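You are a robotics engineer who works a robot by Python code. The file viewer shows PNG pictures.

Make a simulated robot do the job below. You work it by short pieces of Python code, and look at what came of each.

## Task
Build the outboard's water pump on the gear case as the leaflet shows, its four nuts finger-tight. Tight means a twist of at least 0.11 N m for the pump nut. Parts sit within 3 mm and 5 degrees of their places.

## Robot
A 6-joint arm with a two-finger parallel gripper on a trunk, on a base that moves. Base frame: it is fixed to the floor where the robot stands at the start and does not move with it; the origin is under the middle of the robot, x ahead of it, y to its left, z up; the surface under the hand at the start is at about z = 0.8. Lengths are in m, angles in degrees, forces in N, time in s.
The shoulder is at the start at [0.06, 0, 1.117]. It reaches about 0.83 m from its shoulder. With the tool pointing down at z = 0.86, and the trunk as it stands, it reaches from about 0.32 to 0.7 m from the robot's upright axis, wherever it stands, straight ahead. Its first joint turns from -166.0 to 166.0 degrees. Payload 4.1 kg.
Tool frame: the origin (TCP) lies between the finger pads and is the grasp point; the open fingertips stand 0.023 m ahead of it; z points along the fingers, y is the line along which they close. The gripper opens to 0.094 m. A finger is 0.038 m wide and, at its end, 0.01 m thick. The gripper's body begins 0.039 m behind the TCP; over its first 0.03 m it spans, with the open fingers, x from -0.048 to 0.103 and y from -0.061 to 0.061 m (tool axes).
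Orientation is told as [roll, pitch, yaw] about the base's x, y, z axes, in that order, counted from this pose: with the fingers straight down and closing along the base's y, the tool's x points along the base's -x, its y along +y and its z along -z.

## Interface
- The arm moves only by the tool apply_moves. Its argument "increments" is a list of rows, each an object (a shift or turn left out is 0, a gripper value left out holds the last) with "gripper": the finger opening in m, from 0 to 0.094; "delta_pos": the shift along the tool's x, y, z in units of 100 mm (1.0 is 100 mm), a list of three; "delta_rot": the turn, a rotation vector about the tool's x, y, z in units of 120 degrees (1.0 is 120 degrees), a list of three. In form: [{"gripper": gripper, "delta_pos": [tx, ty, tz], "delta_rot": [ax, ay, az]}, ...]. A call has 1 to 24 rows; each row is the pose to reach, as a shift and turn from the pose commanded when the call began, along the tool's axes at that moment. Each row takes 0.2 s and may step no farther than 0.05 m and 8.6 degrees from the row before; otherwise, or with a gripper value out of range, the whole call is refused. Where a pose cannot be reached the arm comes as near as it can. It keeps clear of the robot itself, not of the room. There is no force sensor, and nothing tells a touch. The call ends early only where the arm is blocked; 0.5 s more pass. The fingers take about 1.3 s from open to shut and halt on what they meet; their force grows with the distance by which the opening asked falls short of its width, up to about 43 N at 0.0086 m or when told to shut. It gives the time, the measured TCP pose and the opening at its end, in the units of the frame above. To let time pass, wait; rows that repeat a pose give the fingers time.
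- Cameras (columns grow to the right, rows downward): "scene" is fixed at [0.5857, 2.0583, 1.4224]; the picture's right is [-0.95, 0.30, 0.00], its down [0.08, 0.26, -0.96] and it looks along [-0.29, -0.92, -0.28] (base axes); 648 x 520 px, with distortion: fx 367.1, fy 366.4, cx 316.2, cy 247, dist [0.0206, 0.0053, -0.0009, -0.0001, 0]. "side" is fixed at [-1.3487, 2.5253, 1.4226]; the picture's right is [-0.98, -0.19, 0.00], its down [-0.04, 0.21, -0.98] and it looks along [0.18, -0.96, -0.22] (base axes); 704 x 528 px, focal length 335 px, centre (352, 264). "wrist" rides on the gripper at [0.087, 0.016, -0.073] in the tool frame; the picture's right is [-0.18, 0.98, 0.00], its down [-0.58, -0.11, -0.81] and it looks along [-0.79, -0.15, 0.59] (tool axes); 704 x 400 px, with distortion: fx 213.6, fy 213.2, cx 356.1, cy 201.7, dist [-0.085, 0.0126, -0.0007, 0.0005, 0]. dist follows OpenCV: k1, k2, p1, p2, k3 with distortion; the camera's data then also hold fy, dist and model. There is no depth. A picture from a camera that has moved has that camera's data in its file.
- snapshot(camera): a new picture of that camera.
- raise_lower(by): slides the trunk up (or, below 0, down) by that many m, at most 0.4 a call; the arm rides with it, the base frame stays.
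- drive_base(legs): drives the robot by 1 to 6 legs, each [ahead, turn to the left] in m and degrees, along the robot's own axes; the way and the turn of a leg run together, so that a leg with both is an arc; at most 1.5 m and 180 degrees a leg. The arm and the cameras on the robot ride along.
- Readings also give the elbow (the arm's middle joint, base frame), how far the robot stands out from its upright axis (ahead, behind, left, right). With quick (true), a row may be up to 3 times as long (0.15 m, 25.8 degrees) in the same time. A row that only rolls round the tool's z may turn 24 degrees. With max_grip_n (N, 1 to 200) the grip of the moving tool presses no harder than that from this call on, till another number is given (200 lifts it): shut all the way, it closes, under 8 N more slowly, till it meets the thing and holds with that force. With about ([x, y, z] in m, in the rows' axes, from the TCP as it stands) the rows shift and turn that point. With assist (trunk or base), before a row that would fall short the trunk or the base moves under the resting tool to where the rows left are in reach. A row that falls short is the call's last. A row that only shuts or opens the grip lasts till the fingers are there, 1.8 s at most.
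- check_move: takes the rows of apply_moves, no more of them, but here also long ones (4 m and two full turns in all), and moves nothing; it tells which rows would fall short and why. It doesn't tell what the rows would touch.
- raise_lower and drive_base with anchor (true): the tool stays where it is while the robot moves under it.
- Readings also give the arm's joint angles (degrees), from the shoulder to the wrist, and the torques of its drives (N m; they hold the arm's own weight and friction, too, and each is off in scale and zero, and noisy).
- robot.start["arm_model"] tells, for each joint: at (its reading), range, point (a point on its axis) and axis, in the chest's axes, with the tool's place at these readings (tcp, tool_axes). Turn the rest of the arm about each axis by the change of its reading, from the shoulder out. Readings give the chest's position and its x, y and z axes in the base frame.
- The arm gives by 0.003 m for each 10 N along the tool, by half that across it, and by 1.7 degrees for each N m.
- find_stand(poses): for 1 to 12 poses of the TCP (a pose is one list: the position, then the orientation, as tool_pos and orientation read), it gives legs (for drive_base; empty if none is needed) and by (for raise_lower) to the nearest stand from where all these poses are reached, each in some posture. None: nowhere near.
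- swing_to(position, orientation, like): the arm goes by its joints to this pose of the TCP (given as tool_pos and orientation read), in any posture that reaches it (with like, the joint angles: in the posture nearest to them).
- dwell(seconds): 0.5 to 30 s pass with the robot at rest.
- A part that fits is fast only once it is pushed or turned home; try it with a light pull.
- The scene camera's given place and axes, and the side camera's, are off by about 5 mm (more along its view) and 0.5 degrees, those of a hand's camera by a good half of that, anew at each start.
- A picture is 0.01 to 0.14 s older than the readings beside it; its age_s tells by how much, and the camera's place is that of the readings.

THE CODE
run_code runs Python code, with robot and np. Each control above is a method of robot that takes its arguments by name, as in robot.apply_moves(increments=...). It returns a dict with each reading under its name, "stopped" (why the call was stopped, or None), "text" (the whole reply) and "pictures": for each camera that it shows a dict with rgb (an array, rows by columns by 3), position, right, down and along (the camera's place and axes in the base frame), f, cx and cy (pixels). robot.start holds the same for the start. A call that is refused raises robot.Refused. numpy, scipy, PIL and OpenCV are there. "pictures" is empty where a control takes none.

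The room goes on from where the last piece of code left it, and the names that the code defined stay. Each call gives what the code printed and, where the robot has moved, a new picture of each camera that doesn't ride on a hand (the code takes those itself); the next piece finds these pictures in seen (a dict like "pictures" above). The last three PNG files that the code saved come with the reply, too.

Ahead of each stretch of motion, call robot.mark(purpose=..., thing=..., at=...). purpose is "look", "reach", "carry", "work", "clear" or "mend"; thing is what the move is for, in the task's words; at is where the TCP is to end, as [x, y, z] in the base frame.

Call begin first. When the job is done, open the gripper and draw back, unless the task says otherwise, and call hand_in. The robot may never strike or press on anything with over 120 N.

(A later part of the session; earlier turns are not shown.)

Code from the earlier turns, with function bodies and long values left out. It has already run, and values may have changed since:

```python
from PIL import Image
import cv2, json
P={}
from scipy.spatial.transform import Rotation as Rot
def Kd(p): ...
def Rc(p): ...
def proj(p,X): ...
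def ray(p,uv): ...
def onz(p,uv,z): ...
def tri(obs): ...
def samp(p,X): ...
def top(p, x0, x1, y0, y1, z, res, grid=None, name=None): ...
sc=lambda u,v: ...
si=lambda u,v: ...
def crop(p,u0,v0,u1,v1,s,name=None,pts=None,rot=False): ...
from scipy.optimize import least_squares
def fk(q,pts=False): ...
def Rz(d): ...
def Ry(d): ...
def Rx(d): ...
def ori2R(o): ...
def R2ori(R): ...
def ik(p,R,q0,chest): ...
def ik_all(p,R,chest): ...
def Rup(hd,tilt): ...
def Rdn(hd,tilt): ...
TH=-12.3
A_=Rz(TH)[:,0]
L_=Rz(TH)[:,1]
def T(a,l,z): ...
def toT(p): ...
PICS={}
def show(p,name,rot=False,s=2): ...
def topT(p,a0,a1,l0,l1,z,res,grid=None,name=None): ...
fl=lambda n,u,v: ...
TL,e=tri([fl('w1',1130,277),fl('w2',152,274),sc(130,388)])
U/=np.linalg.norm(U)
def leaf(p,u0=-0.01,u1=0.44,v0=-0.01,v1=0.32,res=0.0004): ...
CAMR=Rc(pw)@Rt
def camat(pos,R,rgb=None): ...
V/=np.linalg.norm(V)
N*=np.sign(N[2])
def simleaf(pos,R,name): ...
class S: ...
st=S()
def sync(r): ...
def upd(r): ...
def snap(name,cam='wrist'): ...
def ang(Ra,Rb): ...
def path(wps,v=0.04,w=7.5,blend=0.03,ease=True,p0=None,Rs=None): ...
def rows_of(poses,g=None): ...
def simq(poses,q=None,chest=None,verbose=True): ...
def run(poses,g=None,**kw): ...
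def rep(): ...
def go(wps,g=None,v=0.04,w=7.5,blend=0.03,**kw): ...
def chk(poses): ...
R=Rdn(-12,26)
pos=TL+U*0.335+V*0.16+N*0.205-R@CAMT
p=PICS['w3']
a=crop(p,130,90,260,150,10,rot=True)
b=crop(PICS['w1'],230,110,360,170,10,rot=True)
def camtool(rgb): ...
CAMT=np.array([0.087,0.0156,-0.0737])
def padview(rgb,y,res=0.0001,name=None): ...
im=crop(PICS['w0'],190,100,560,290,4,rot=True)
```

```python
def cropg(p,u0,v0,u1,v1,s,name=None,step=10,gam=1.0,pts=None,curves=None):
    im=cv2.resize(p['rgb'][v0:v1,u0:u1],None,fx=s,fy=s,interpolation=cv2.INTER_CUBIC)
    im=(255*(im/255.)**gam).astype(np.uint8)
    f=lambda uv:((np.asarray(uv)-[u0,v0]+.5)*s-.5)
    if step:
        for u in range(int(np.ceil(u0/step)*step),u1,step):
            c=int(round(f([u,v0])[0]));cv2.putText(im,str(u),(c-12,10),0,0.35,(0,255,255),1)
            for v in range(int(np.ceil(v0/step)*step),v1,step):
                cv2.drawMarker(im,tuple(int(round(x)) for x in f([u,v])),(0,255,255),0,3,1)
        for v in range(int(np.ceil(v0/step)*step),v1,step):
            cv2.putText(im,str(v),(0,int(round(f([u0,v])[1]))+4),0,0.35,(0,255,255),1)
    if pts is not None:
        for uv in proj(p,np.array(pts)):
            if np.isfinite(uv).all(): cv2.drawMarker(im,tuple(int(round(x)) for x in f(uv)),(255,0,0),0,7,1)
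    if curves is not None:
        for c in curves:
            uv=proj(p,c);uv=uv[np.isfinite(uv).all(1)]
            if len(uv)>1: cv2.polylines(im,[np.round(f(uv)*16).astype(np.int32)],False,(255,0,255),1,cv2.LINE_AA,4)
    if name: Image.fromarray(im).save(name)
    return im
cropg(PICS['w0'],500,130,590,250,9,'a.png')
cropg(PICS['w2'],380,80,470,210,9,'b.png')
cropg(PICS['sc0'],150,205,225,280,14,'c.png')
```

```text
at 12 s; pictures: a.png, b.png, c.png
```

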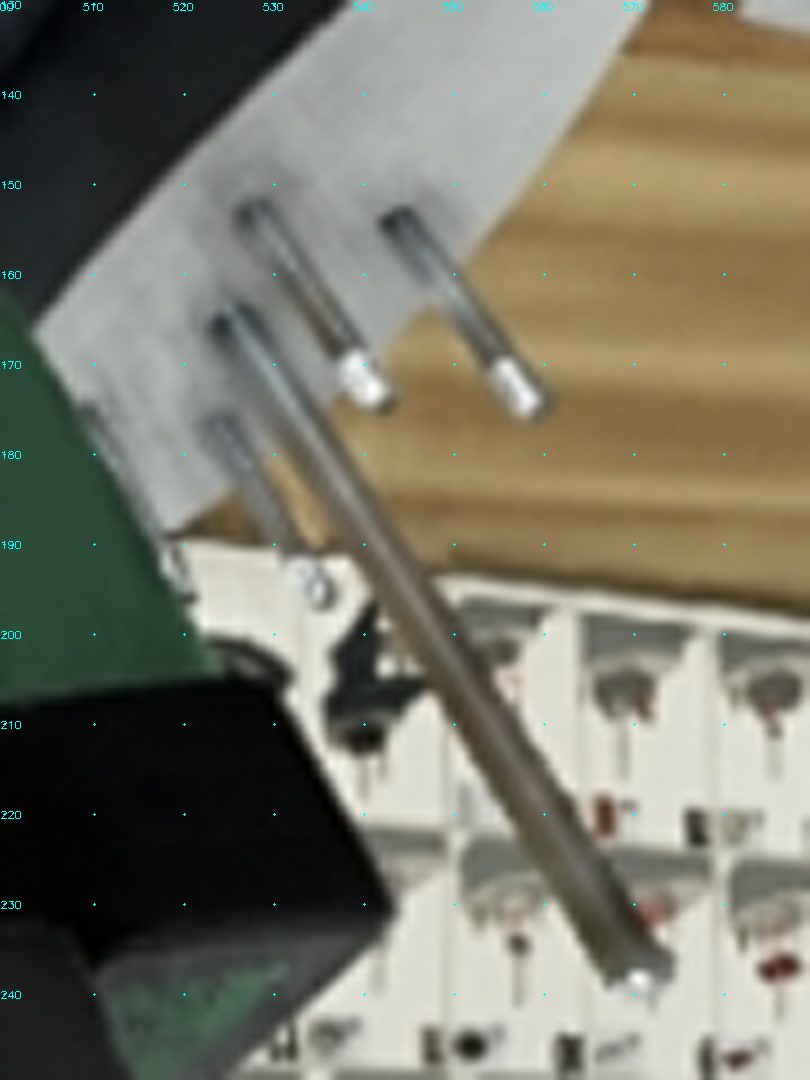

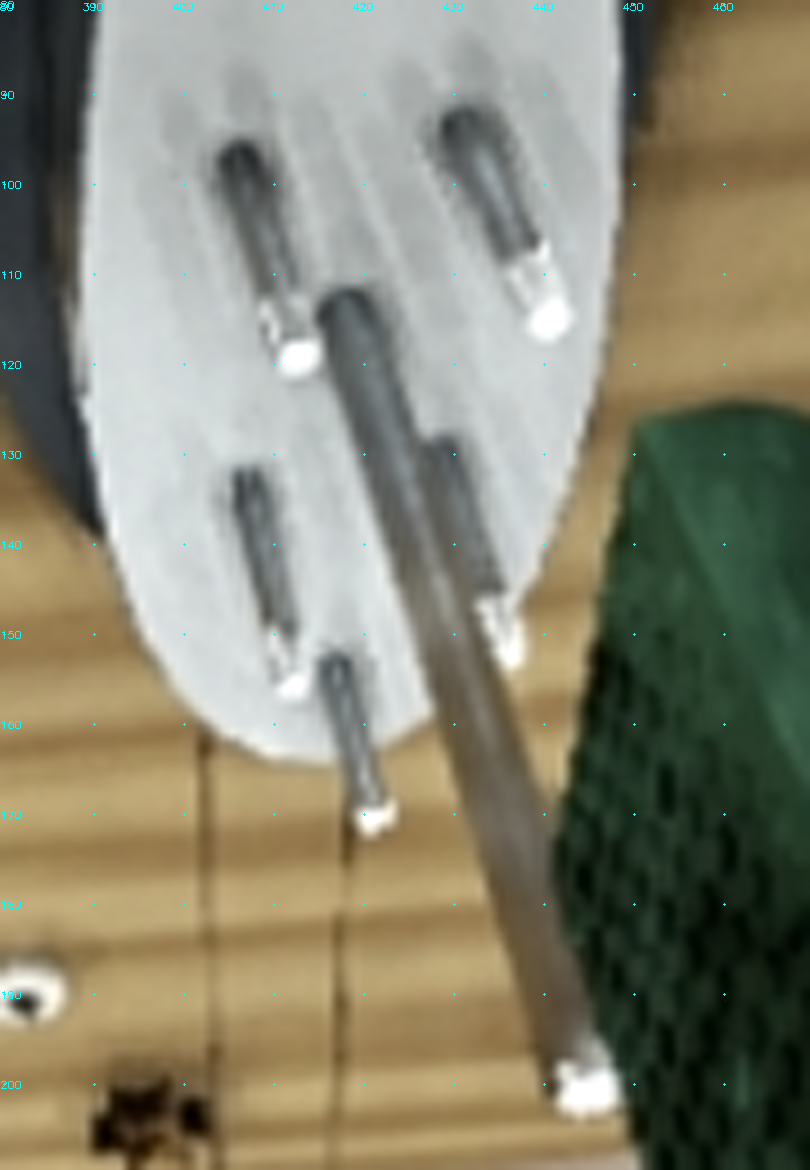

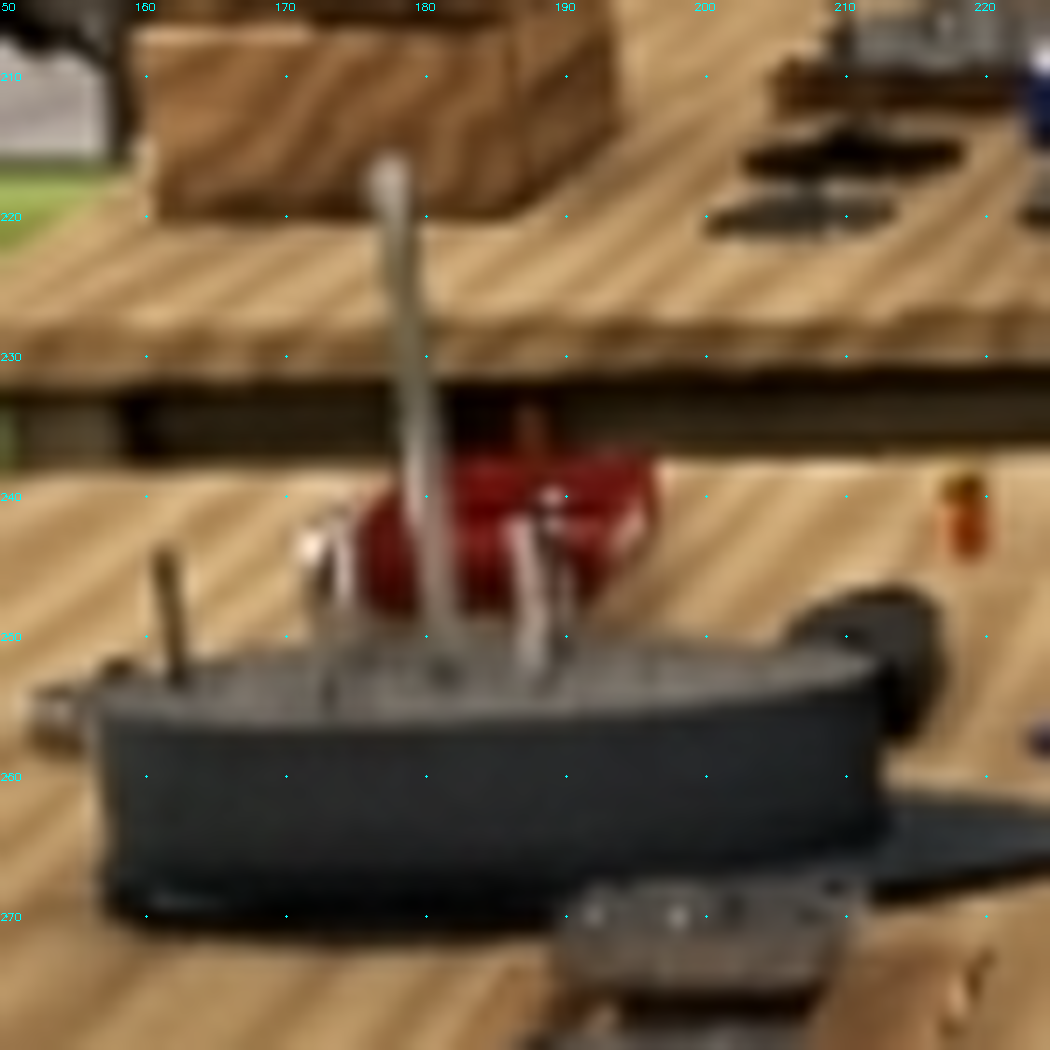

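```python
w0,w1,w2,w3=[PICS[n] for n in ['w0','w1','w2','w3']]
for nm,a,b in [('shaft top',(570.3,237.5),(444.5,200.3)),('shaft foot',(525.8,165.5),(418.2,114.2)),('NR top',(541,173),(412.6,119)),('NR foot',(527.6,153.5),(406.3,97.2)),('NL top',(558,174.2),(440.5,114.7)),('NL foot',(543.8,154.2),(431,93.3)),('FL top',(534.6,195.3),(436.3,152.3)),('FL foot',(524.2,177),(428.6,129.7))]:
    X,e=tri([(w0,np.array(a)),(w2,np.array(b))]);print(nm,toT(X),e)
print('rod foot',toT(onz(w2,[417,153.5],0.87)),'FR foot',toT(onz(w2,[407.2,133],0.87)))
a=cropg(w0,370,150,460,240,8);b=cropg(w2,310,150,400,240,8)
Image.fromarray(np.hstack([a,b])).save('a.png')
cropg(w3,20,30,260,160,6,'b.png')
```

```text
shaft top [0.6448 0.3098 1.0662] [array([-0.17,  1.01]), array([ 0.06, -1.51])]
shaft foot [0.6429 0.3103 0.8803] [array([-0.01,  0.01]), array([ 0.  , -0.01])]
NR top [0.6101 0.291  0.9381] [array([-0.36,  0.69]), array([ 0.13, -1.04])]
NR foot [0.6077 0.2902 0.8802] [array([ 0.03, -0.06]), array([-0.01,  0.08])]
NL top [0.6105 0.3317 0.9384] [array([-0.25,  0.43]), array([ 0.12, -0.67])]
NL foot [0.6076 0.3305 0.88  ] [array([-0.06,  0.09]), array([ 0.03, -0.14])]
FL top [0.6838 0.3323 0.9372] [array([-0.28,  0.74]), array([ 0.12, -1.05])]
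FL foot [0.6782 0.3299 0.8825] [array([ 0.06, -0.13]), array([-0.03,  0.19])]
rod foot [0.7447 0.3121 0.87  ] FR foot [0.6875 0.2919 0.87  ]
at 12 s; pictures: a.png, b.png
```

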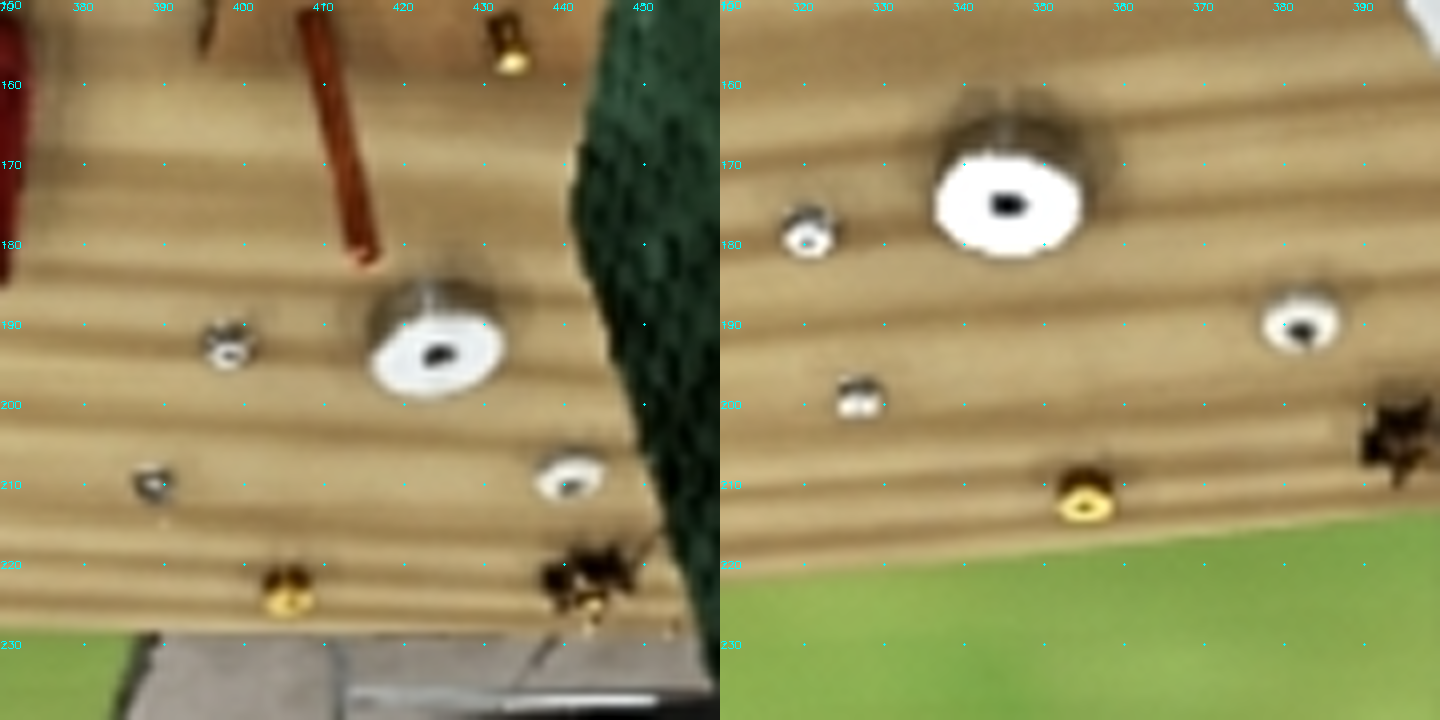

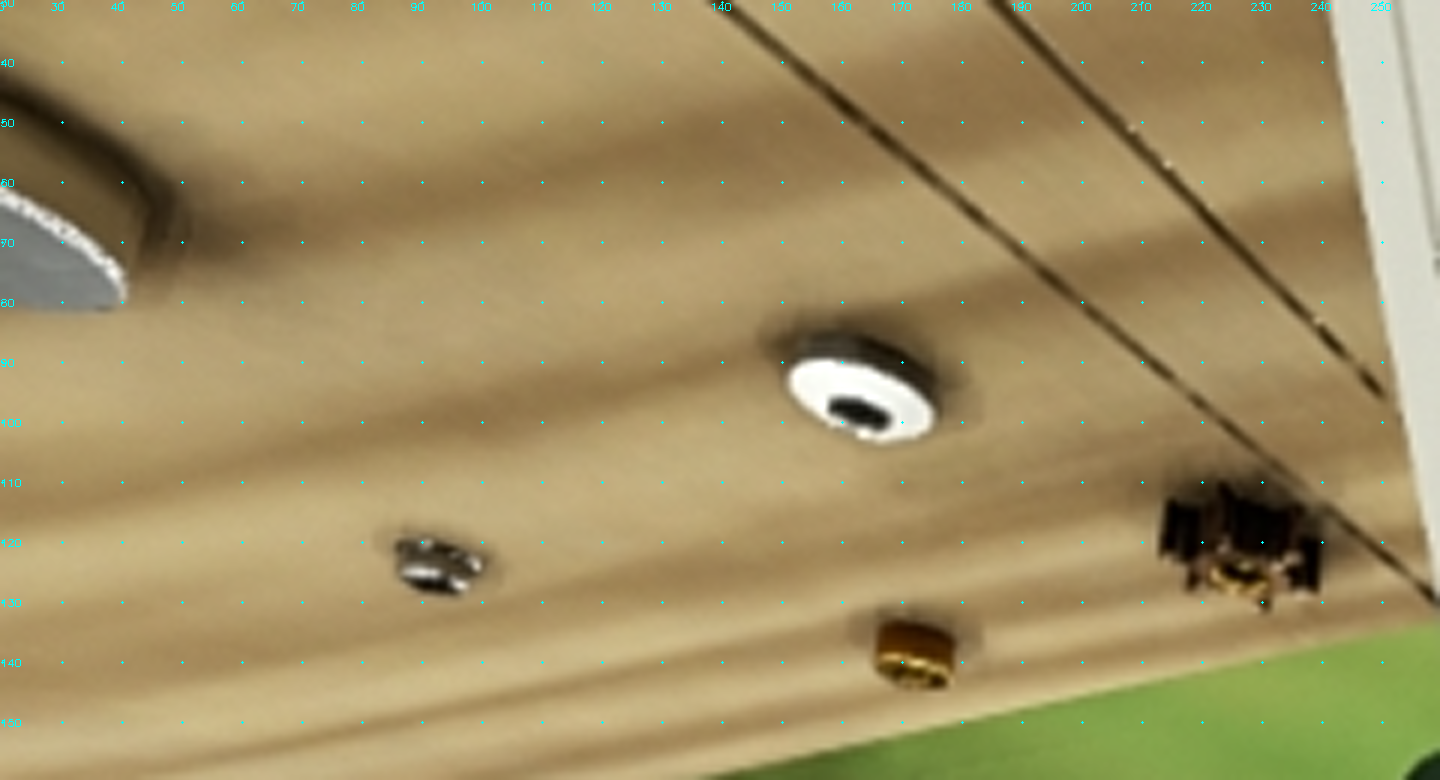

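```python
for nm,a,b,c in [('bushing',(405.5,224.3),(355.2,212.5),(172,141.3)),('ring',(441,210.2),(382.3,190.8),(162.8,98.5)),('nutfar',(388.5,210.6),(326.7,200.3),(91.5,126.3))]:
    X,e=tri([(w0,np.array(a)),(w2,np.array(b)),(w3,np.array(c))]);print(nm,toT(X),e)
for nm,a,b in [('cup',(424.3,193.8),(345.6,175)),('nut2',(398,193.7),(320.5,179.7))]:
    X,e=tri([(w0,np.array(a)),(w2,np.array(b))]);print(nm,toT(X),e)
def boxpts(x0,x1,y0,y1,z0,z1,s=0.005):
    g=lambda a,b:np.linspace(a,b,max(2,int(np.ceil((b-a)/s))+1))
    X=np.stack(np.meshgrid(g(x0,x1),g(y0,y1),g(z0,z1),indexing='ij'),-1)
    m=np.zeros(X.shape[:3],bool);m[[0,-1]]=True;m[:,[0,-1]]=True;m[:,:,[0,-1]]=True
    return X[m]
def cylpts(a,b,r,s=0.008):
    a=np.array(a,float);b=np.array(b,float);d=b-a;n=np.linalg.norm(d);d/=n
    u=np.cross(d,[0.3,0.5,0.81]);u/=np.linalg.norm(u);v=np.cross(d,u)
    t=np.linspace(0,2*np.pi,max(6,int(2*np.pi*r/s)),endpoint=False);h=np.linspace(0,n,max(2,int(n/s)))
    return (a+h[:,None,None]*d+r*(np.cos(t)[None,:,None]*u+np.sin(t)[None,:,None]*v)).reshape(-1,3)
GB=np.vstack([boxpts(-0.033,0.033,-0.052,0.052,-0.06,-0.039),boxpts(-0.048,0.04,-0.061,0.061,-0.105,-0.055),cylpts([0,0,-0.1],[0,0,-0.2],0.042)])
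GC=np.vstack([boxpts(0.075,0.108,0.0,0.032,-0.095,-0.06),cylpts([0.03,0.005,-0.11],[0.09,0.016,-0.08],0.006)])
def gparts(w):
    f=np.vstack([boxpts(-0.019,0.019,w/2,w/2+0.011,-0.039,0.023,0.003),boxpts(-0.02,0.02,w/2,w/2+0.015,-0.039,-0.0,0.004)])
    return dict(fing=np.vstack([f,f*[1,-1,1]]),body=GB,cam=GC)
ZT=0.80;ZC=0.88
OBS={'shaft':('c',0.643,0.3103,0.006,1.066),'rod':('c',0.736,0.3103,0.004,0.93),'tube':('c',0.68,0.042,0.005,0.91),
 'NR':('c',0.608,0.290,0.004,0.938),'NL':('c',0.608,0.3305,0.004,0.938),'FR':('c',0.678,0.290,0.004,0.938),'FL':('c',0.678,0.3305,0.004,0.938),
 'case':('e',0.635,0.31,0.142,0.056,ZC),'table':('b',0.406,1.09,-0.29,0.91,ZT),'leaf':('l',)}
def odist(o,X):
    Y=toT(X)
    if o[0]=='c':
        dr=np.hypot(Y[:,0]-o[1],Y[:,1]-o[2])-o[3];dz=Y[:,2]-o[4]
    elif o[0]=='e':
        dr=(np.hypot((Y[:,0]-o[1])/o[3],(Y[:,1]-o[2])/o[4])-1)*o[4];dz=Y[:,2]-o[5]
    elif o[0]=='b':
        da=np.maximum(o[1]-Y[:,0],Y[:,0]-o[2]);dl=np.maximum(o[3]-Y[:,1],Y[:,1]-o[4]);dr=np.hypot(np.maximum(da,0),np.maximum(dl,0))+np.minimum(np.maximum(da,dl),0);dz=Y[:,2]-o[5]
    else:
        D=X-TL;u=D@U;v=D@V;n=D@N
        return np.sqrt(np.maximum(np.maximum(-u,u-0.43),0)**2+np.maximum(np.maximum(-v,v-0.305),0)**2+n**2).min()
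    return (np.hypot(np.maximum(dr,0),np.maximum(dz,0))+np.minimum(np.maximum(dr,dz),0)).min()
def clear(poses,w,Q=None,chest=None,thr=0.03,skip=()):
    best={}
    for i,(p,R) in enumerate(poses):
        parts={k:v@R.T+p for k,v in gparts(w[i] if np.ndim(w) else w).items()}
        if Q is not None:
            cp,ch=chest or st.chest;J=fk(Q[i],True)@Rz(ch).T+cp
            parts['arm']=np.vstack([cylpts(J[3],J[4],0.048,0.015),cylpts(J[2],J[3],0.058,0.02),cylpts(J[4]-[0,0,0.05],J[4]+[0,0,0.05],0.04,0.015)])
        for k,X in parts.items():
            for n,o in OBS.items():
                if n in skip: continue
                d=odist(o,X)
                if d<best.get((k,n),(thr,))[0]: best[(k,n)]=(d,i)
    print('clear:',', '.join('%s-%s %.1f@%d'%(k[0],k[1],v[0]*1000,v[1]) for k,v in sorted(best.items(),key=lambda kv:kv[1][0])))
def fkw(q,chest=None):
    cp,ch=chest or st.chest;a,B=fk(q);return Rz(ch)@a+cp,Rz(ch)@B
def jpath(wps,seeds=None,v=0.045,w=8.0,jmax=14,blend=1.5):
    """through waypoints (pos,R) by the joints; seeds pick the posture"""
    q,e=ik(st.p,st.R,st.q,st.chest);Qs=[q]
    for i,(p,R) in enumerate(wps):
        sd=np.array(seeds[i],float) if seeds is not None and seeds[i] is not None else Qs[-1]
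        q,e=ik(p,R,sd,st.chest)
        if e>1: raise RuntimeError('ik wp %d %s %f'%(i,q,e))
        Qs.append(q)
    D=np.vstack([np.linspace(Qs[i],Qs[i+1],40,endpoint=False) for i in range(len(wps))]+[Qs[-1][None]])
    F=[fkw(q) for q in D]
    d=[max(np.linalg.norm(F[i+1][0]-F[i][0])/v,ang(F[i][1],F[i+1][1])/w,np.abs(D[i+1]-D[i]).max()/jmax,1e-6) for i in range(len(D)-1)]
    s=np.r_[0,np.cumsum(d)];n=int(np.ceil(s[-1]+1));inc=np.ones(n);inc[0]=inc[-1]=0.5;t=np.cumsum(inc)/inc.sum()*s[-1]
    out=[]
    for ti in t:
        h=max(0,min(blend,ti,s[-1]-ti));tt=ti+np.linspace(-h,h,7)
        out.append(fkw(np.array([np.interp(tt,s,D[:,k]).mean() for k in range(6)])))
    out[-1]=(np.array(wps[-1][0],float),wps[-1][1])
    return out
chF=(T(0.27,0.17,1.1177),TH)
print(ik_all(T(1.028,0.113,0.832),Rup(TH+22,45),chF),ik_all(T(0.736,0.31,0.91),Rup(TH+100,45),chF),ik_all(T(0.545,-0.185,0.84),Rup(TH-10,45),chF))
pT=T(0.66,0.395,1.15);RT=Rup(TH+28,45)
print(ik_all(pT,RT,st.chest))
```

```text
bushing [1.0278 0.1189 0.8135] [array([-0.08,  0.25]), array([ 0.08, -0.15]), array([-0.14, -0.22])]
ring [0.9277 0.2228 0.8135] [array([0.02, 0.06]), array([-0.04,  0.02]), array([-0.02, -0.2 ])]
nutfar [0.9428 0.0412 0.8098] [array([0.04, 0.5 ]), array([-0.17, -0.48]), array([ 0.19, -0.11])]
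cup [0.8288 0.1325 0.8218] [array([-0.05,  0.21]), array([ 0.01, -0.24])]
nut2 [0.843  0.0551 0.8122] [array([-0.05,  0.25]), array([ 0.01, -0.28])]
[array([10., 78., 53., 69., 24., 89.]), array([  10.,   78.,   53., -111.,  -24.,  -91.])] [array([ -2.,  44., 109.,  60.,  54.,  34.]), array([  -2.,   44.,  109., -120.,  -54., -146.])] [array([ 75.,  49., 122., 107.,  42.,  11.]), array([  75.,   49.,  122.,  -73.,  -42., -169.])]
[array([ 10.,   7., 115.,  55.,  32., 100.]), array([  10.,    7.,  115., -125.,  -32.,  -80.])]
at 12 s; pictures: none, as the robot has not moved
```

```python
pT=T(0.66,0.395,1.16)
poses=jpath([(T(0.76,0.50,1.12),Rdn(-12,30)@Rz(-35)),(pT,RT)],[None,(10,7,115,-125,-32,-80)])
Q,E=simq(poses);print(Q.round()[::2]);clear(poses,0.094,Q,thr=0.08);chk(poses)
print(np.array([toT(p) for p,R in poses])[::3])
```

```text
n 27 maxerr 0.0 maxstep [1. 6. 5. 6. 3. 7.] min [ -11.    6.   66. -127.  -33.  -77.] max [ 10.  50. 114.  -7.  38.  10.] end [  10.    6.  114. -127.  -33.  -77.]
[[ -10.   50.   66.   -7.   38.   10.]
 [ -11.   39.   76.   -8.   38.   -5.]
 [ -11.   30.   84.  -11.   36.  -17.]
 [  -9.   26.   88.  -20.   30.  -25.]
 [  -7.   24.   91.  -31.   24.  -30.]
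 [  -5.   22.   94.  -42.   17.  -35.]
 [  -4.   20.   96.  -53.   11.  -41.]
 [  -2.   18.   99.  -64.    4.  -46.]
 [   0.   16.  101.  -75.   -2.  -52.]
 [   2.   14.  104.  -86.   -9.  -57.]
 [   4.   12.  107.  -96.  -15.  -62.]
 [   6.   10.  109. -107.  -22.  -68.]
 [   8.    8.  112. -119.  -28.  -73.]
 [  10.    6.  114. -127.  -33.  -77.]]
clear: fing-leaf 69.6@0
would fall short: row 24 (row 24: joint 4 at its end (1 is at the shoulder); short by 0.013 m and 298.0 degrees; another posture of the arm reaches the last pose; with assist the robot looks for a place from which the rows are in reach)
[[0.8293 0.5028 1.0171]
 [0.7816 0.4997 1.0972]
 [0.7722 0.4653 1.1372]
 [0.7828 0.4292 1.1644]
 [0.7845 0.409  1.1882]
 [0.7764 0.4013 1.203 ]
 [0.7579 0.4012 1.2053]
 [0.7278 0.4027 1.1947]
 [0.6856 0.3997 1.1732]]
at 12 s; pictures: scene, side
```

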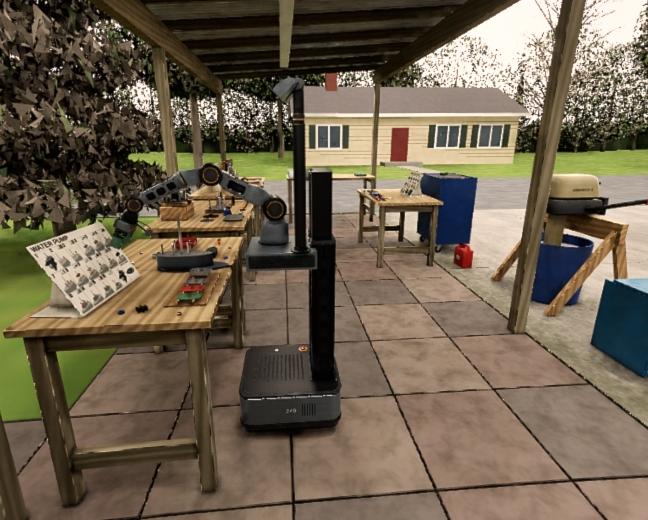

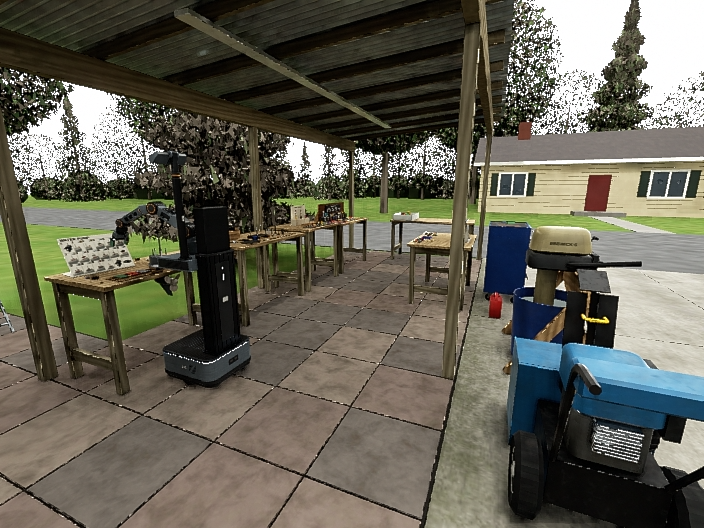

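```python
def swingcheck(p,R,seed,w=None,thr=0.08):
    q,e=ik(p,R,np.array(seed,float),st.chest)
    Q=np.linspace(st.q,q,25);poses=[fkw(x) for x in Q]
    print('q',q.round(),'e',round(e,2));clear(poses,st.w if w is None else w,Q,thr=thr)
    print(np.array([toT(a) for a,b in poses])[::4]);return q
def swing(p,R,seed):
    q,e=ik(p,R,np.array(seed,float),st.chest);assert e<1
    r=robot.swing_to(position=[float(x) for x in p],orientation=[float(x) for x in R2ori(R)],like=[float(x) for x in [q[0],q[1],0,q[2],q[3],q[4],q[5]]])
    upd(r);st.p=np.array(p,float);st.R=R.copy();rep()
    if r['stopped']: print(r['text']);sync(r);raise RuntimeError('stopped')
    return r
swingcheck(pT,RT,(10,7,115,-125,-32,-80))
```

```text
q [  10.    6.  114. -127.  -33.  -77.] e 0.0
clear: fing-leaf 58.7@1
[[0.8357 0.5017 1.0032]
 [0.8502 0.4415 1.059 ]
 [0.8493 0.4053 1.1149]
 [0.8307 0.3916 1.1581]
 [0.793  0.3926 1.1802]
 [0.7357 0.3972 1.1791]
 [0.66   0.395  1.16  ]]
at 12 s; pictures: none, as the robot has not moved
```

```python
def mark(purpose,thing,p): robot.mark(purpose=purpose,thing=thing,at=[round(float(x),4) for x in p])
def drive(legs):
    r=robot.drive_base(legs=legs);sync(r);x,y,h=r['robot x, y, heading']
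    print('base',toT([x,y,0])[:2],h-TH,r['stopped']);rep();return r
mark('reach','brass bushing',T(1.028,0.119,0.833))
swing(pT,RT,(10,7,115,-125,-32,-80))
p=snap('w4');show(p,'a.png')
drive([[0,-89.3],[0.09,0],[0.228,90]])
p=snap('w5');show(p,'b.png')
```

```text
t 15.4 T [0.6605 0.3951 1.1594] err mm [ 0.5  0.1 -0.6] rot [-0.1   0.08 -0.07] w 0.0941 q [   9.7    5.9  114.5 -127.   -33.2  -77.3] tq [-0.09, -10.6, 0.49, -7.91, 0.65, 0.09, 0.08] cz 1.1177
base [0.2665 0.1712] 0.10000000000000142 None
t 24.1 T [0.8106 0.1702 1.1603] err mm [0. 0. 0.] rot [0. 0. 0.] w 0.0941 q [   9.8    5.9  114.4 -127.   -33.3  -77.3] tq [-0.48, -9.69, 0.4, -8.03, 0.66, 0.18, 0.04] cz 1.118
at 24 s; pictures: scene, side, a.png, b.png
```

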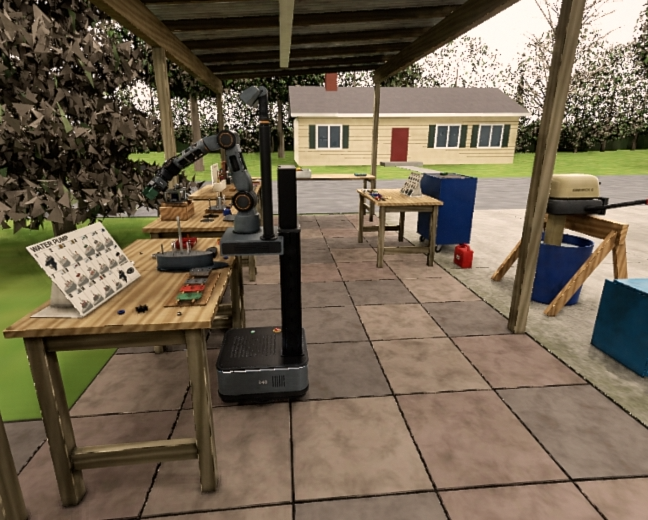

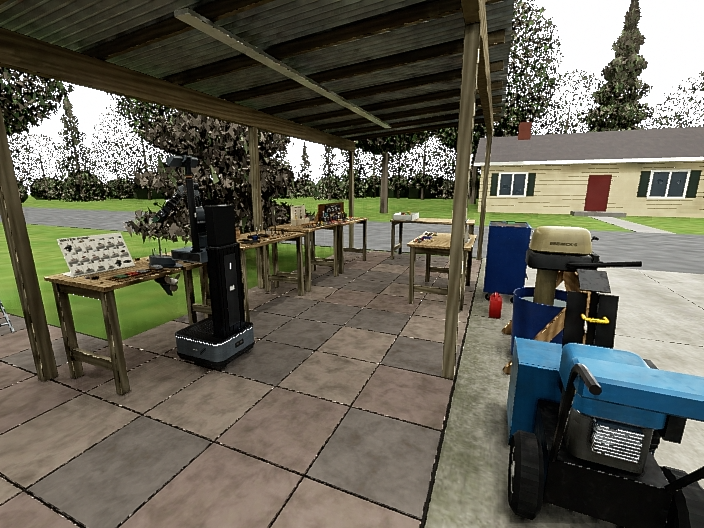

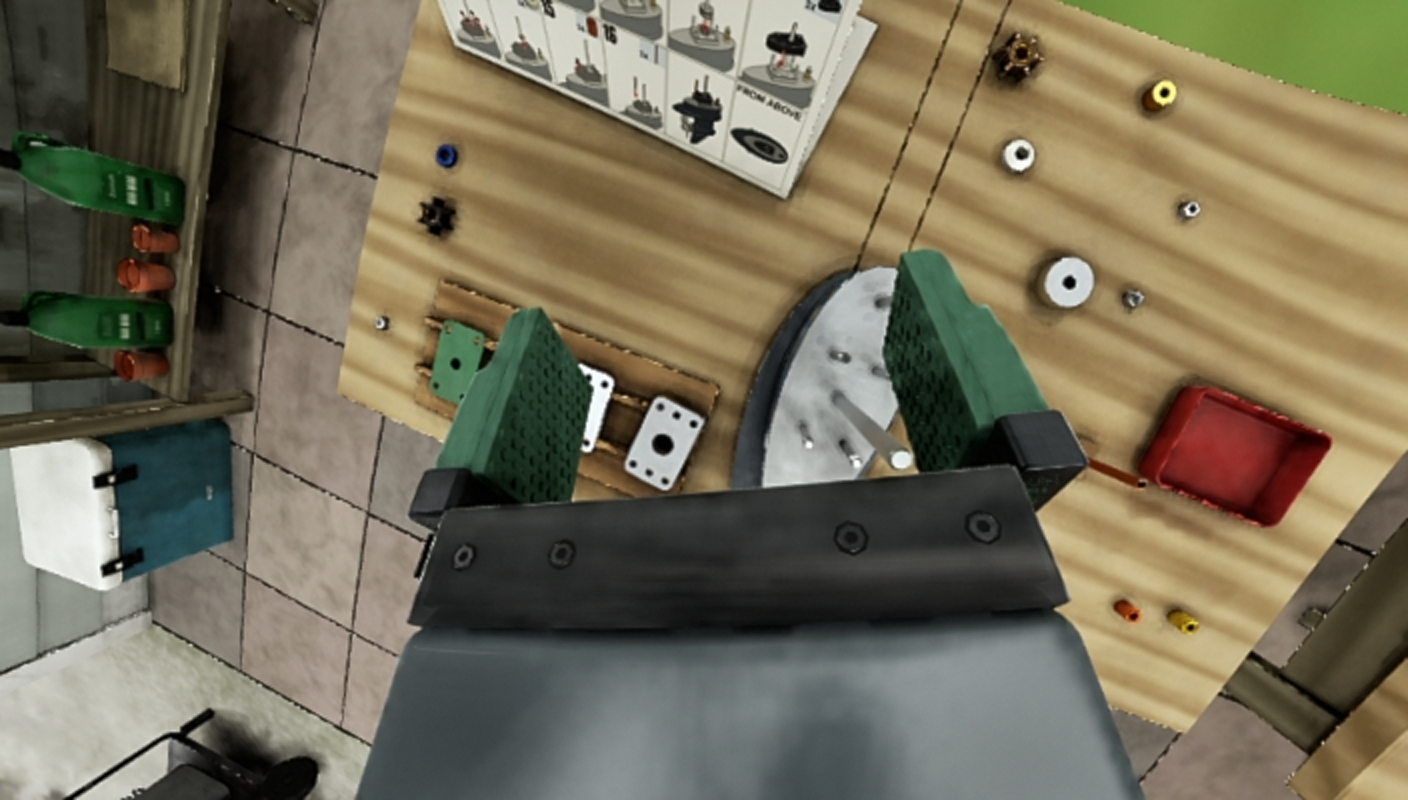

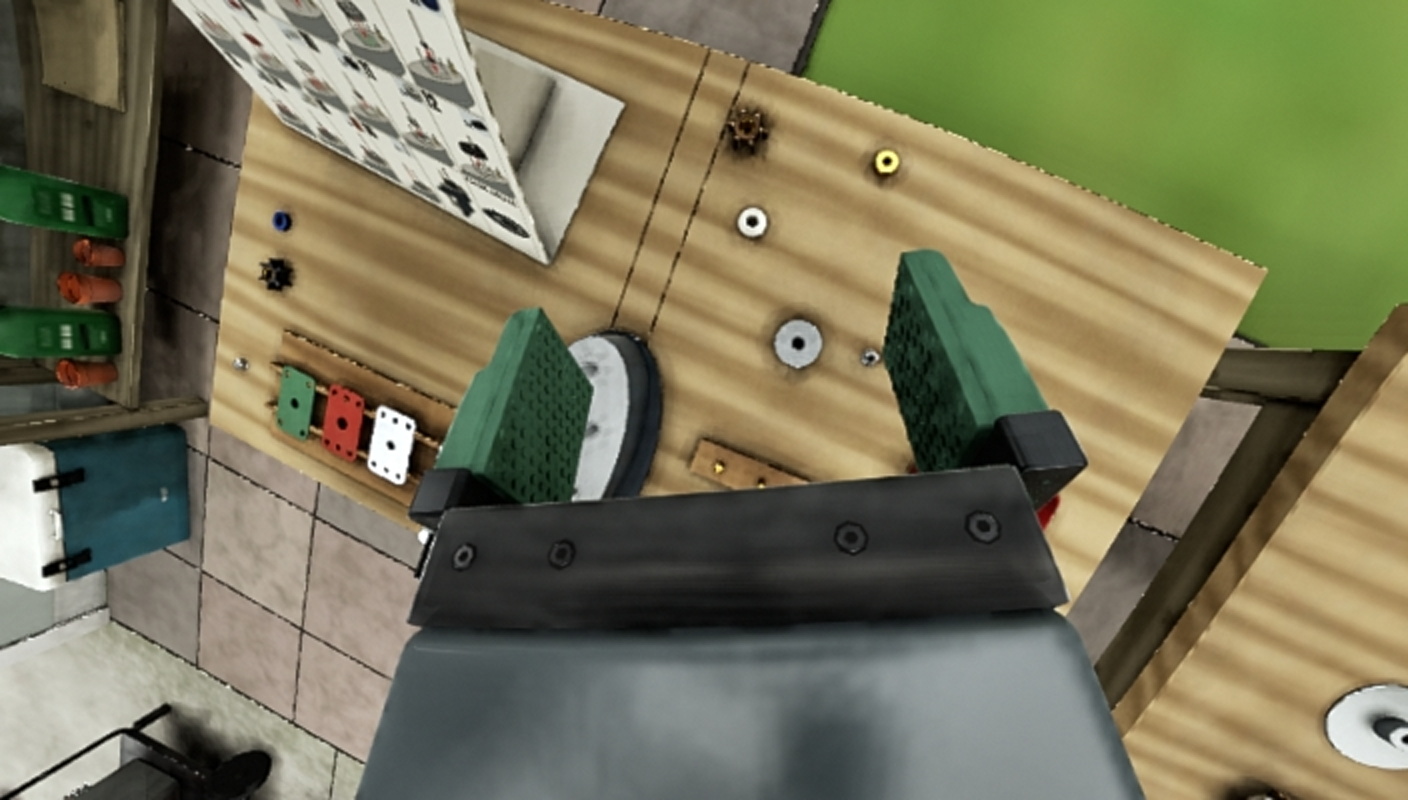

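```python
from scipy import ndimage as ndi
def chan(p,ch):
    I=p['rgb'].astype(np.float32)
    if isinstance(ch,str): ch={'g':(.3,.5,.2),'b':(0,0,1),'r':(1,0,0),'rb':(1,0,-1),'br':(-1,0,1),'rg':(1,-1,0),'gr':(-1,1,0),'y':(.5,.5,-1)}[ch]
    return I@np.array(ch,np.float32)
def sampc(I,uv): return ndi.map_coordinates(I,[np.nan_to_num(uv[...,1]),np.nan_to_num(uv[...,0])],order=3,mode='nearest',prefilter=False)
def spl(p,ch):
    k='spl'+str(ch)
    if k not in p: p[k]=ndi.spline_filter(ndi.gaussian_filter(chan(p,ch),0.5),3)
    return p[k]
def edges(p,X,Nn,pol,ch='g',rng=2.5):
    """find edge pixel near each 3D point X along the image of 3D direction Nn; pol=+1 brighter along Nn"""
    uv=proj(p,X);d=proj(p,X+Nn*1e-4)-uv
    if len(X)>2 and False: pass
    d/=np.linalg.norm(d,axis=1,keepdims=True)
    t=np.arange(-rng,rng+1e-6,0.1)
    pr=sampc(spl(p,ch),uv[:,None]+t[None,:,None]*d[:,None])
    g=np.gradient(pr,axis=1)*10;g=g*pol if pol else np.abs(g)
    k=g.argmax(1);ok=(k>0)&(k<len(t)-1)&(uv[:,0]>2)&(uv[:,0]<701)&(uv[:,1]>2)&(uv[:,1]<397)
    return uv+t[k][:,None]*d,g.max(1)*ok
def circ(c,r,n=48,a0=0,a1=360,end=True):
    t=np.radians(np.linspace(a0,a1,n,endpoint=end));Nn=np.cos(t)[:,None]*A_+np.sin(t)[:,None]*L_
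    return np.asarray(c)+r*Nn,Nn
def fitcirc(p,c,r,pol,ch='g',rng=2.5,arc=(0,360),fixr=False,its=3):
    c=np.array(c,float)
    for it in range(its):
        X,Nn=circ(c,r,48,*arc,end=False)
        uv,g=edges(p,X,Nn,pol,ch,rng if it==0 else min(rng,1.5))
        m=g>0.25*np.percentile(g,80)
        if m.sum()<8: return c,r,9.,0
        Y=onz(p,uv[m],c[2]);wt=np.sqrt(g[m]/g[m].max())
        sc_=np.linalg.norm(c-p['position'])/p['f']
        f=lambda x:(np.hypot(Y[:,0]-x[0],Y[:,1]-x[1])-(r if fixr else x[2]))/sc_*wt
        s=least_squares(f,[c[0],c[1],r],loss='soft_l1',f_scale=0.25,x_scale=1e-3)
        c[:2]=s.x[:2];r=r if fixr else s.x[2]
    return c,r,np.sqrt(np.mean(f(s.x)**2)),m.sum()
def patch(p,c,half=0.02,n=160,curves=None,label='',gam=1.0):
    c=np.asarray(c);g=np.linspace(half,-half,n)
    im=samp(p,c+g[:,None,None]*A_+g[None,:,None]*L_);im=(255*(im/255.)**gam).astype(np.uint8)
    for cv in curves or []:
        Y=toT(onz(p,proj(p,cv),c[2]))-toT(c)
        xy=np.stack([(half-Y[:,1]),(half-Y[:,0])],-1)/(2*half)*(n-1)
        cv2.polylines(im,[np.round(np.nan_to_num(xy)*16).astype(np.int32)],False,(255,0,255),1,cv2.LINE_AA,4)
    cv2.putText(im,label,(2,11),0,0.4,(0,255,255),1);return im
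def tile(ims,nc,name):
    h,w=ims[0].shape[:2];ims=ims+[np.zeros_like(ims[0])]*(-len(ims)%nc)
    Image.fromarray(np.vstack([np.hstack(ims[i:i+nc]) for i in range(0,len(ims),nc)])).save(name)
w4,w5=PICS['w4'],PICS['w5']
g2=lambda u,v:np.array([(u+.5)/2-.5,(v+.5)/2-.5])
for nm,obs in dict(base=[(w0,g2(1219,230)),(w4,g2(662,443)),fl('w2',381,767)],wear=[(w0,g2(1296,229)),(w5,g2(390,445))],red=[(w0,g2(1366,230)),(w5,g2(342,423)),fl('w1',906,781)],green=[(w4,g2(455,363)),(w5,g2(295,403)),fl('w1',828,681)],
   hous=[(w0,g2(924,215)),fl('w2',808,668)],hout=[(w0,g2(860,212)),fl('w2',876,651)],sealB=[(w4,g2(446,155)),(w5,g2(282,220)),fl('w1',919,516),fl('w2',131,587)],nutL=[(w4,g2(381,323)),(w5,g2(240,364)),fl('w1',752,567)],imp=[(w4,g2(434,215)),(w5,g2(274,274)),fl('w1',886,541)],
   yel=[(w0,g2(616,204)),fl('w2',1073,589),(w4,g2(1190,626))],org=[(w0,g2(683,193)),fl('w2',1031,616),(w4,g2(1133,615))],nutN=[(w0,g2(808,102)),fl('w2',989,747)],shaft=[(w4,g2(901,459)),(w2,np.array([444.5,200.3])),(w0,np.array([570.3,237.5]))]).items():
    X,e=tri(obs);print(nm,toT(X),e)
```

```text
base [0.5274 0.4518 0.8387] [array([-0.66,  0.75]), array([-1.28,  0.25]), array([-1.74, -0.17])]
wear [0.5257 0.5604 0.8238] [array([-1.42, -0.09]), array([-0.88,  0.23])]
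red [0.5226 0.6384 0.8251] [array([-2.27, -0.16]), array([-0.84,  0.79]), array([-0.14,  1.33])]
green [0.5177 0.7215 0.8212] [array([-0.31, -0.13]), array([0.54, 0.4 ]), array([-0.19,  0.59])]
hous [0.5384 0.1225 0.8358] [array([-0.21,  0.45]), array([-0.03, -0.59])]
hout [0.539  0.0587 0.8348] [array([-0.04,  0.09]), array([-0.01, -0.11])]
sealB [0.744  0.8138 0.8069] [array([-0.86, -0.24]), array([0.26, 0.65]), array([-0.16,  0.88]), array([-1.93, -0.14])]
nutL [0.5243 0.8503 0.8073] [array([-0.61, -0.44]), array([0.54, 0.38]), array([-0.1 , -0.07])]
imp [0.6738 0.8035 0.8126] [array([-0.55, -0.21]), array([0.43, 0.14]), array([-0.12, -0.12])]
yel [ 0.5456 -0.1791  0.8257] [array([-0.59,  1.11]), array([-0.5 ,  0.37]), array([-2.06, -0.25])]
org [ 0.5338 -0.1133  0.8244] [array([-0.51,  1.01]), array([-0.57,  0.19]), array([-1.55, -0.16])]
nutN [ 0.4542 -0.0055  0.8106] [array([-0.12,  0.33]), array([-0.09, -0.38])]
shaft [0.6427 0.3067 1.0681] [array([-2.77, -0.13]), array([-1.88, -0.98]), array([-0.09,  1.45])]
at 24 s; pictures: none, as the robot has not moved
```

```python
FE={ # name: (T pos, radius, polarity outward, channel, views)
'cuphole':((0.8288,0.1325,0.8218),0.0065,1,'g',['w0','w2','w4','w5']),
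'ringhole':((0.9277,0.2228,0.8135),0.006,1,'g',['w0','w2','w3','w4','w5']),
'bushhole':((1.0278,0.1189,0.8135),0.004,1,'g',['w2','w4','w5']),
'basehole':((0.5274,0.4518,0.8387),0.012,1,'g',['w0','w2','w4']),
'wearhole':((0.5257,0.5604,0.8238),0.007,1,'g',['w0','w5']),
'redhole':((0.5226,0.6384,0.8238),0.009,1,'r',['w0','w1','w5']),
'greenhole':((0.5177,0.7215,0.8212),0.007,1,'g',['w1','w4','w5']),
'houshole':((0.5384,0.1225,0.8358),0.007,1,'g',['w0','w2']),
'housout':((0.539,0.0587,0.8358),0.009,1,'g',['w0','w2']),
'yelhole':((0.5456,-0.1791,0.8257),0.004,1,'r',['w0','w2','w4']),
'orghole':((0.5338,-0.1133,0.8244),0.004,1,'r',['w0','w2','w4']),
'shafttop':((0.6427,0.3067,1.0681),0.005,-1,'g',['w4']),
}
OB={};ims=[]
for nm,(c,r,pol,ch,vs) in FE.items():
    for v in vs:
        p=PICS[v];cc,rr,e,n=fitcirc(p,T(*c),r,pol,ch,3)
        OB[(nm,v)]=proj(p,cc)
        ims.append(patch(p,T(*c),0.025,170,[circ(cc,rr)[0]],'%s %s %.1f %.2f'%(nm[:5],v,rr*1000,e)))
tile(ims,8,'a.png')
```

```text
at 24 s; pictures: a.png
```

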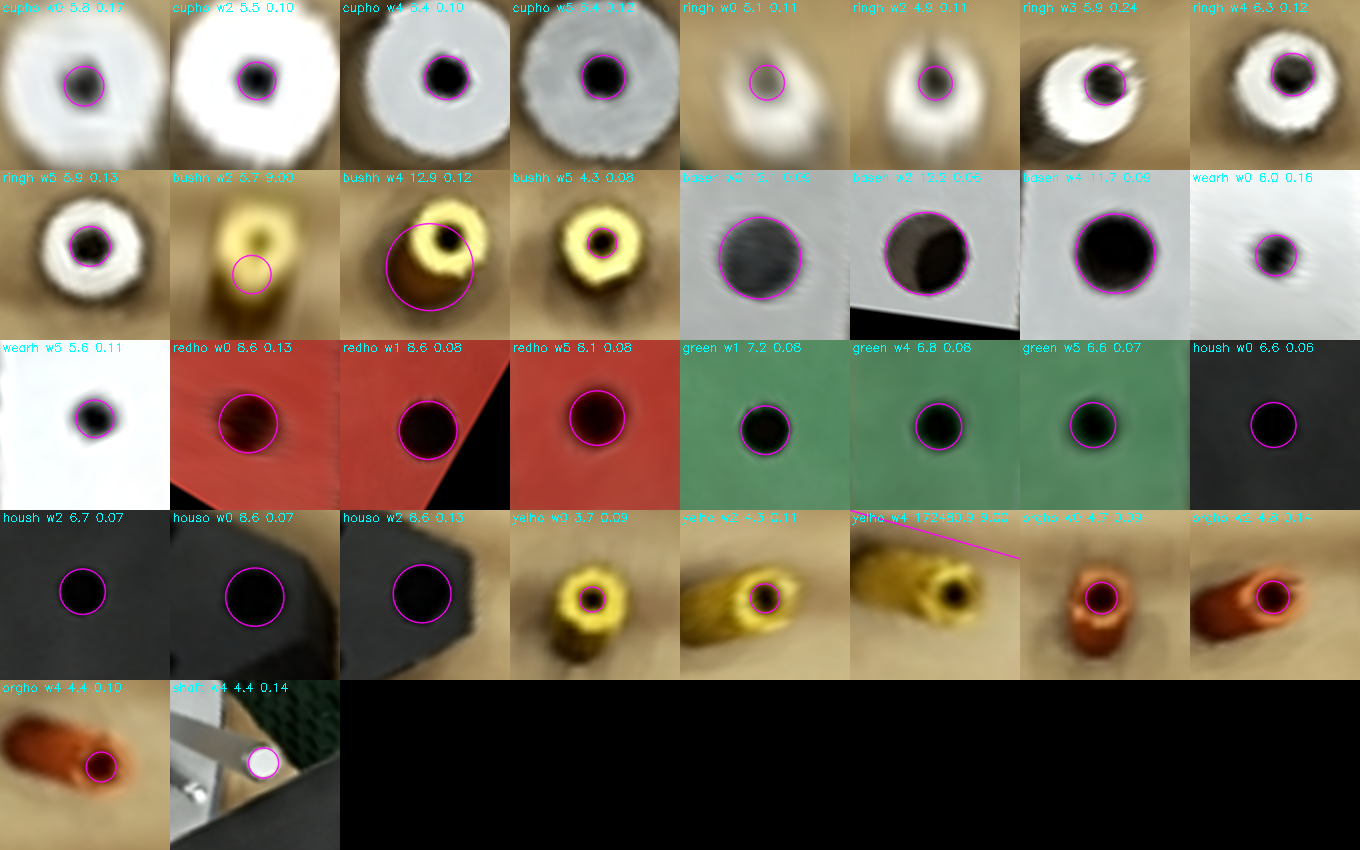

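```python
for nm,v,off in [('bushhole','w2',(0.004,-0.001)),('bushhole','w4',(0.0045,-0.007)),('yelhole','w4',(0,-0.006))]:
    c,r,pol,ch,_=FE[nm];p=PICS[v];cc,rr,e,n=fitcirc(p,T(c[0]+off[0],c[1]+off[1],c[2]),r,pol,ch,1.2);print(nm,v,rr,e,n);OB[(nm,v)]=proj(p,cc)
del OB[('shafttop','w4')]
OB[('shafttop','w4')]=proj(w4,fitcirc(w4,T(0.6427,0.3067,1.0681),0.005,-1,'g',3)[0]);OB[('shafttop','w2')]=np.array([444.6,200.6]);OB[('shafttop','w0')]=np.array([570.5,238.0])
# leaflet patches
Vn=V
def lpatch(p,u,v,h,res=0.0005):
    g=np.arange(-h,h+1e-9,res);X=TL+(u+g)[None,:,None]*U+(v+g)[:,None,None]*Vn
    return cv2.cvtColor(samp(p,X),cv2.COLOR_RGB2GRAY).astype(np.float32)
for k,(u,v,vs) in enumerate([(0.045,0.08,['w1','w3','w2','w0']),(0.04,0.18,['w1','w3','w2']),(0.11,0.17,['w1','w3','w2']),(0.175,0.175,['w1','w3']),(0.245,0.185,['w1','w3','w4']),(0.14,0.225,['w1','w3','w2']),(0.205,0.225,['w1','w3','w4']),(0.315,0.18,['w3','w4']),(0.385,0.175,['w3','w4']),(0.385,0.22,['w3','w4']),(0.315,0.265,['w1','w4']),(0.05,0.275,['w1','w4','w2']),(0.06,0.018,['w1','w3','w2','w0']),(0.25,0.28,['w1','w4'])]):
    t=cv2.GaussianBlur(lpatch(PICS[vs[0]],u,v,0.018),(0,0),1.5)
    OB[('lf%d'%k,vs[0])]=proj(PICS[vs[0]],TL+u*U+v*Vn)
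    for w in vs[1:]:
        I=cv2.GaussianBlur(lpatch(PICS[w],u,v,0.033),(0,0),1.5);c=cv2.matchTemplate(I,t,cv2.TM_CCOEFF_NORMED);j,i=np.unravel_index(c.argmax(),c.shape)
        du,dv=(i-30)*0.0005,(j-30)*0.0005
        print(k,w,round(float(c.max()),2),du,dv)
        if c.max()>0.8: OB[('lf%d'%k,w)]=proj(PICS[w],TL+(u+du)*U+(v+dv)*Vn)
for n,p in PICS.items():
    if n[0]=='w': p.setdefault('raw',(p['position'].copy(),Rc(p)))
def corr(p,x,dx=np.zeros(6)):
    c,R=p['raw'];R2=Rot.from_rotvec(x[3:6]).as_matrix()@R@Rot.from_rotvec(dx[3:]).as_matrix()
    q={k:p[k] for k in ('f','fy','cx','cy','dist')};q.update(position=c+R.T@x[:3]+dx[:3],right=R2[0],down=R2[1],along=R2[2]);return q
def BA(OB,sp=0.0004,sr=0.05,spx=0.25,verbose=True):
    vs=sorted({v for _,v in OB});fs=sorted({f for f,_ in OB});fs=[f for f in fs if sum(1 for a,_ in OB if a==f)>1]
    X0=np.array([tri([(corr(PICS[v],np.zeros(6)),OB[(f,v)]) for a,v in OB if a==f])[0] for f in fs])
    idx={v:[(fs.index(f),OB[(f,v)],(2 if f[:2]=='lf' else 1)) for f,b in OB if b==v and f in fs] for v in vs}
    def res(z):
        x=z[:6];D=z[6:6+6*len(vs)].reshape(-1,6);X=z[6+6*len(vs):].reshape(-1,3);o=[]
        for k,v in enumerate(vs):
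            if idx[v]: o.append(((proj(corr(PICS[v],x,D[k]),X[[a[0] for a in idx[v]]])-np.array([a[1] for a in idx[v]]))/np.array([a[2] for a in idx[v]])[:,None]).ravel()/spx)
        return np.r_[np.concatenate(o),(D[:,:3]/sp).ravel(),(D[:,3:]/np.radians(sr)).ravel(),x[:3]/0.004,x[3:]/np.radians(0.4)]
    s=least_squares(res,np.r_[np.zeros(6+6*len(vs)),X0.ravel()],x_scale=1e-3,loss='soft_l1',f_scale=2)
    C=np.linalg.inv(s.jac.T@s.jac);sd=np.sqrt(np.diag(C));z=s.x
    print('mount mm',z[:3]*1000,'+-',sd[:3]*1000,'deg',np.degrees(z[3:6]),'+-',np.degrees(sd[3:6]),'rms',np.sqrt(np.mean(s.fun**2)))
    D=z[6:6+6*len(vs)].reshape(-1,6);X=z[6+6*len(vs):].reshape(-1,3)
    if verbose:
        for k,v in enumerate(vs): print(v,(D[k,:3]*1000).round(2),np.degrees(D[k,3:]).round(3),'px',np.sqrt(np.mean((proj(corr(PICS[v],z[:6],D[k]),X[[a[0] for a in idx[v]]])-np.array([a[1] for a in idx[v]]))**2)).round(2))
        for k,f in enumerate(fs):
            if f[:2]!='lf': print(f,toT(X[k]),(sd[6+6*len(vs)+3*k:][:3]*1000).round(2))
    return z[:6],dict(zip(vs,D)),dict(zip(fs,X))
MX,DV,XF=BA(OB)
print('camera in tool',CAMT+CAMR.T@MX[:3])
```

```text
bushhole w2 0.0032539523180665905 0.09227562655460564 48
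bushhole w4 0.0044133232664033935 0.02945874900721096 48
yelhole w4 0.004006932663128942 0.08915262855272918 48
0 w3 0.99 -0.013000000000000001 -0.0025
0 w2 0.99 -0.006 -0.0015
0 w0 0.95 -0.01 0.0
1 w3 0.85 -0.0135 -0.0005
1 w2 0.98 -0.006500000000000001 -0.0015
2 w3 0.97 -0.013000000000000001 0.0
2 w2 0.98 -0.0075 -0.001
3 w3 0.97 -0.011 0.0005
4 w3 0.98 -0.009000000000000001 0.0015
4 w4 -0.06 0.015 0.0105
5 w3 0.97 -0.0125 0.002
5 w2 0.97 -0.0085 -0.001
6 w3 0.98 -0.011 0.0025
6 w4 0.99 -0.004 0.004
7 w4 0.9 0.0025 0.0035
8 w4 0.98 -0.0005 0.004
9 w4 0.97 0.0 0.002
10 w4 0.99 -0.0045000000000000005 0.0055
11 w4 0.98 -0.004 0.0025
11 w2 0.97 -0.008 -0.001
12 w3 0.99 -0.012 -0.004
12 w2 0.95 -0.0055 -0.001
12 w0 0.86 -0.0095 0.0005
13 w4 0.99 -0.0045000000000000005 0.0045000000000000005
mount mm [-2.0842 -2.1521  1.8457] +- [0.3517 0.889  0.9578] deg [ 0.213  -0.071   0.0786] +- [0.0506 0.0432 0.0437] rms 0.4840483471170217
w0 [0.18 0.02 0.41] [-0.002  0.026 -0.007] px 0.22
w1 [ 0.01 -0.02 -0.05] [ 0.004 -0.009 -0.003] px 0.06
w2 [-0.32  0.2  -0.19] [ 0.001 -0.01  -0.067] px 0.12
w3 [ 0.05 -0.18  0.04] [-0.008  0.012  0.004] px 0.08
w4 [ 0.25  0.33 -0.32] [-0.127  0.029  0.026] px 0.09
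w5 [-0.18 -0.35  0.13] [ 0.029 -0.027  0.004] px 0.09
basehole [0.5276 0.4517 0.8369] [0.67 0.56 1.58]
bushhole [1.0289 0.1185 0.8154] [1.11 0.76 1.76]
cuphole [0.8303 0.1312 0.8215] [0.8  0.49 1.5 ]
greenhole [0.5175 0.7216 0.8219] [0.71 0.72 1.67]
houshole [0.5402 0.1214 0.834 ] [0.7  0.49 1.58]
housout [0.5407 0.0575 0.8333] [0.7  0.53 1.57]
orghole [ 0.5345 -0.1137  0.8237] [0.68 0.67 1.5 ]
redhole [0.5234 0.6382 0.8221] [0.66 0.58 1.58]
ringhole [0.9291 0.222  0.8132] [0.81 0.49 1.34]
shafttop [0.644  0.3075 1.0663] [0.66 0.31 1.31]
wearhole [0.5262 0.5579 0.8224] [0.78 1.01 1.65]
yelhole [ 0.5463 -0.1799  0.825 ] [0.7  0.77 1.52]
camera in tool [ 0.0872  0.0135 -0.0709]
at 24 s; pictures: none, as the robot has not moved
```

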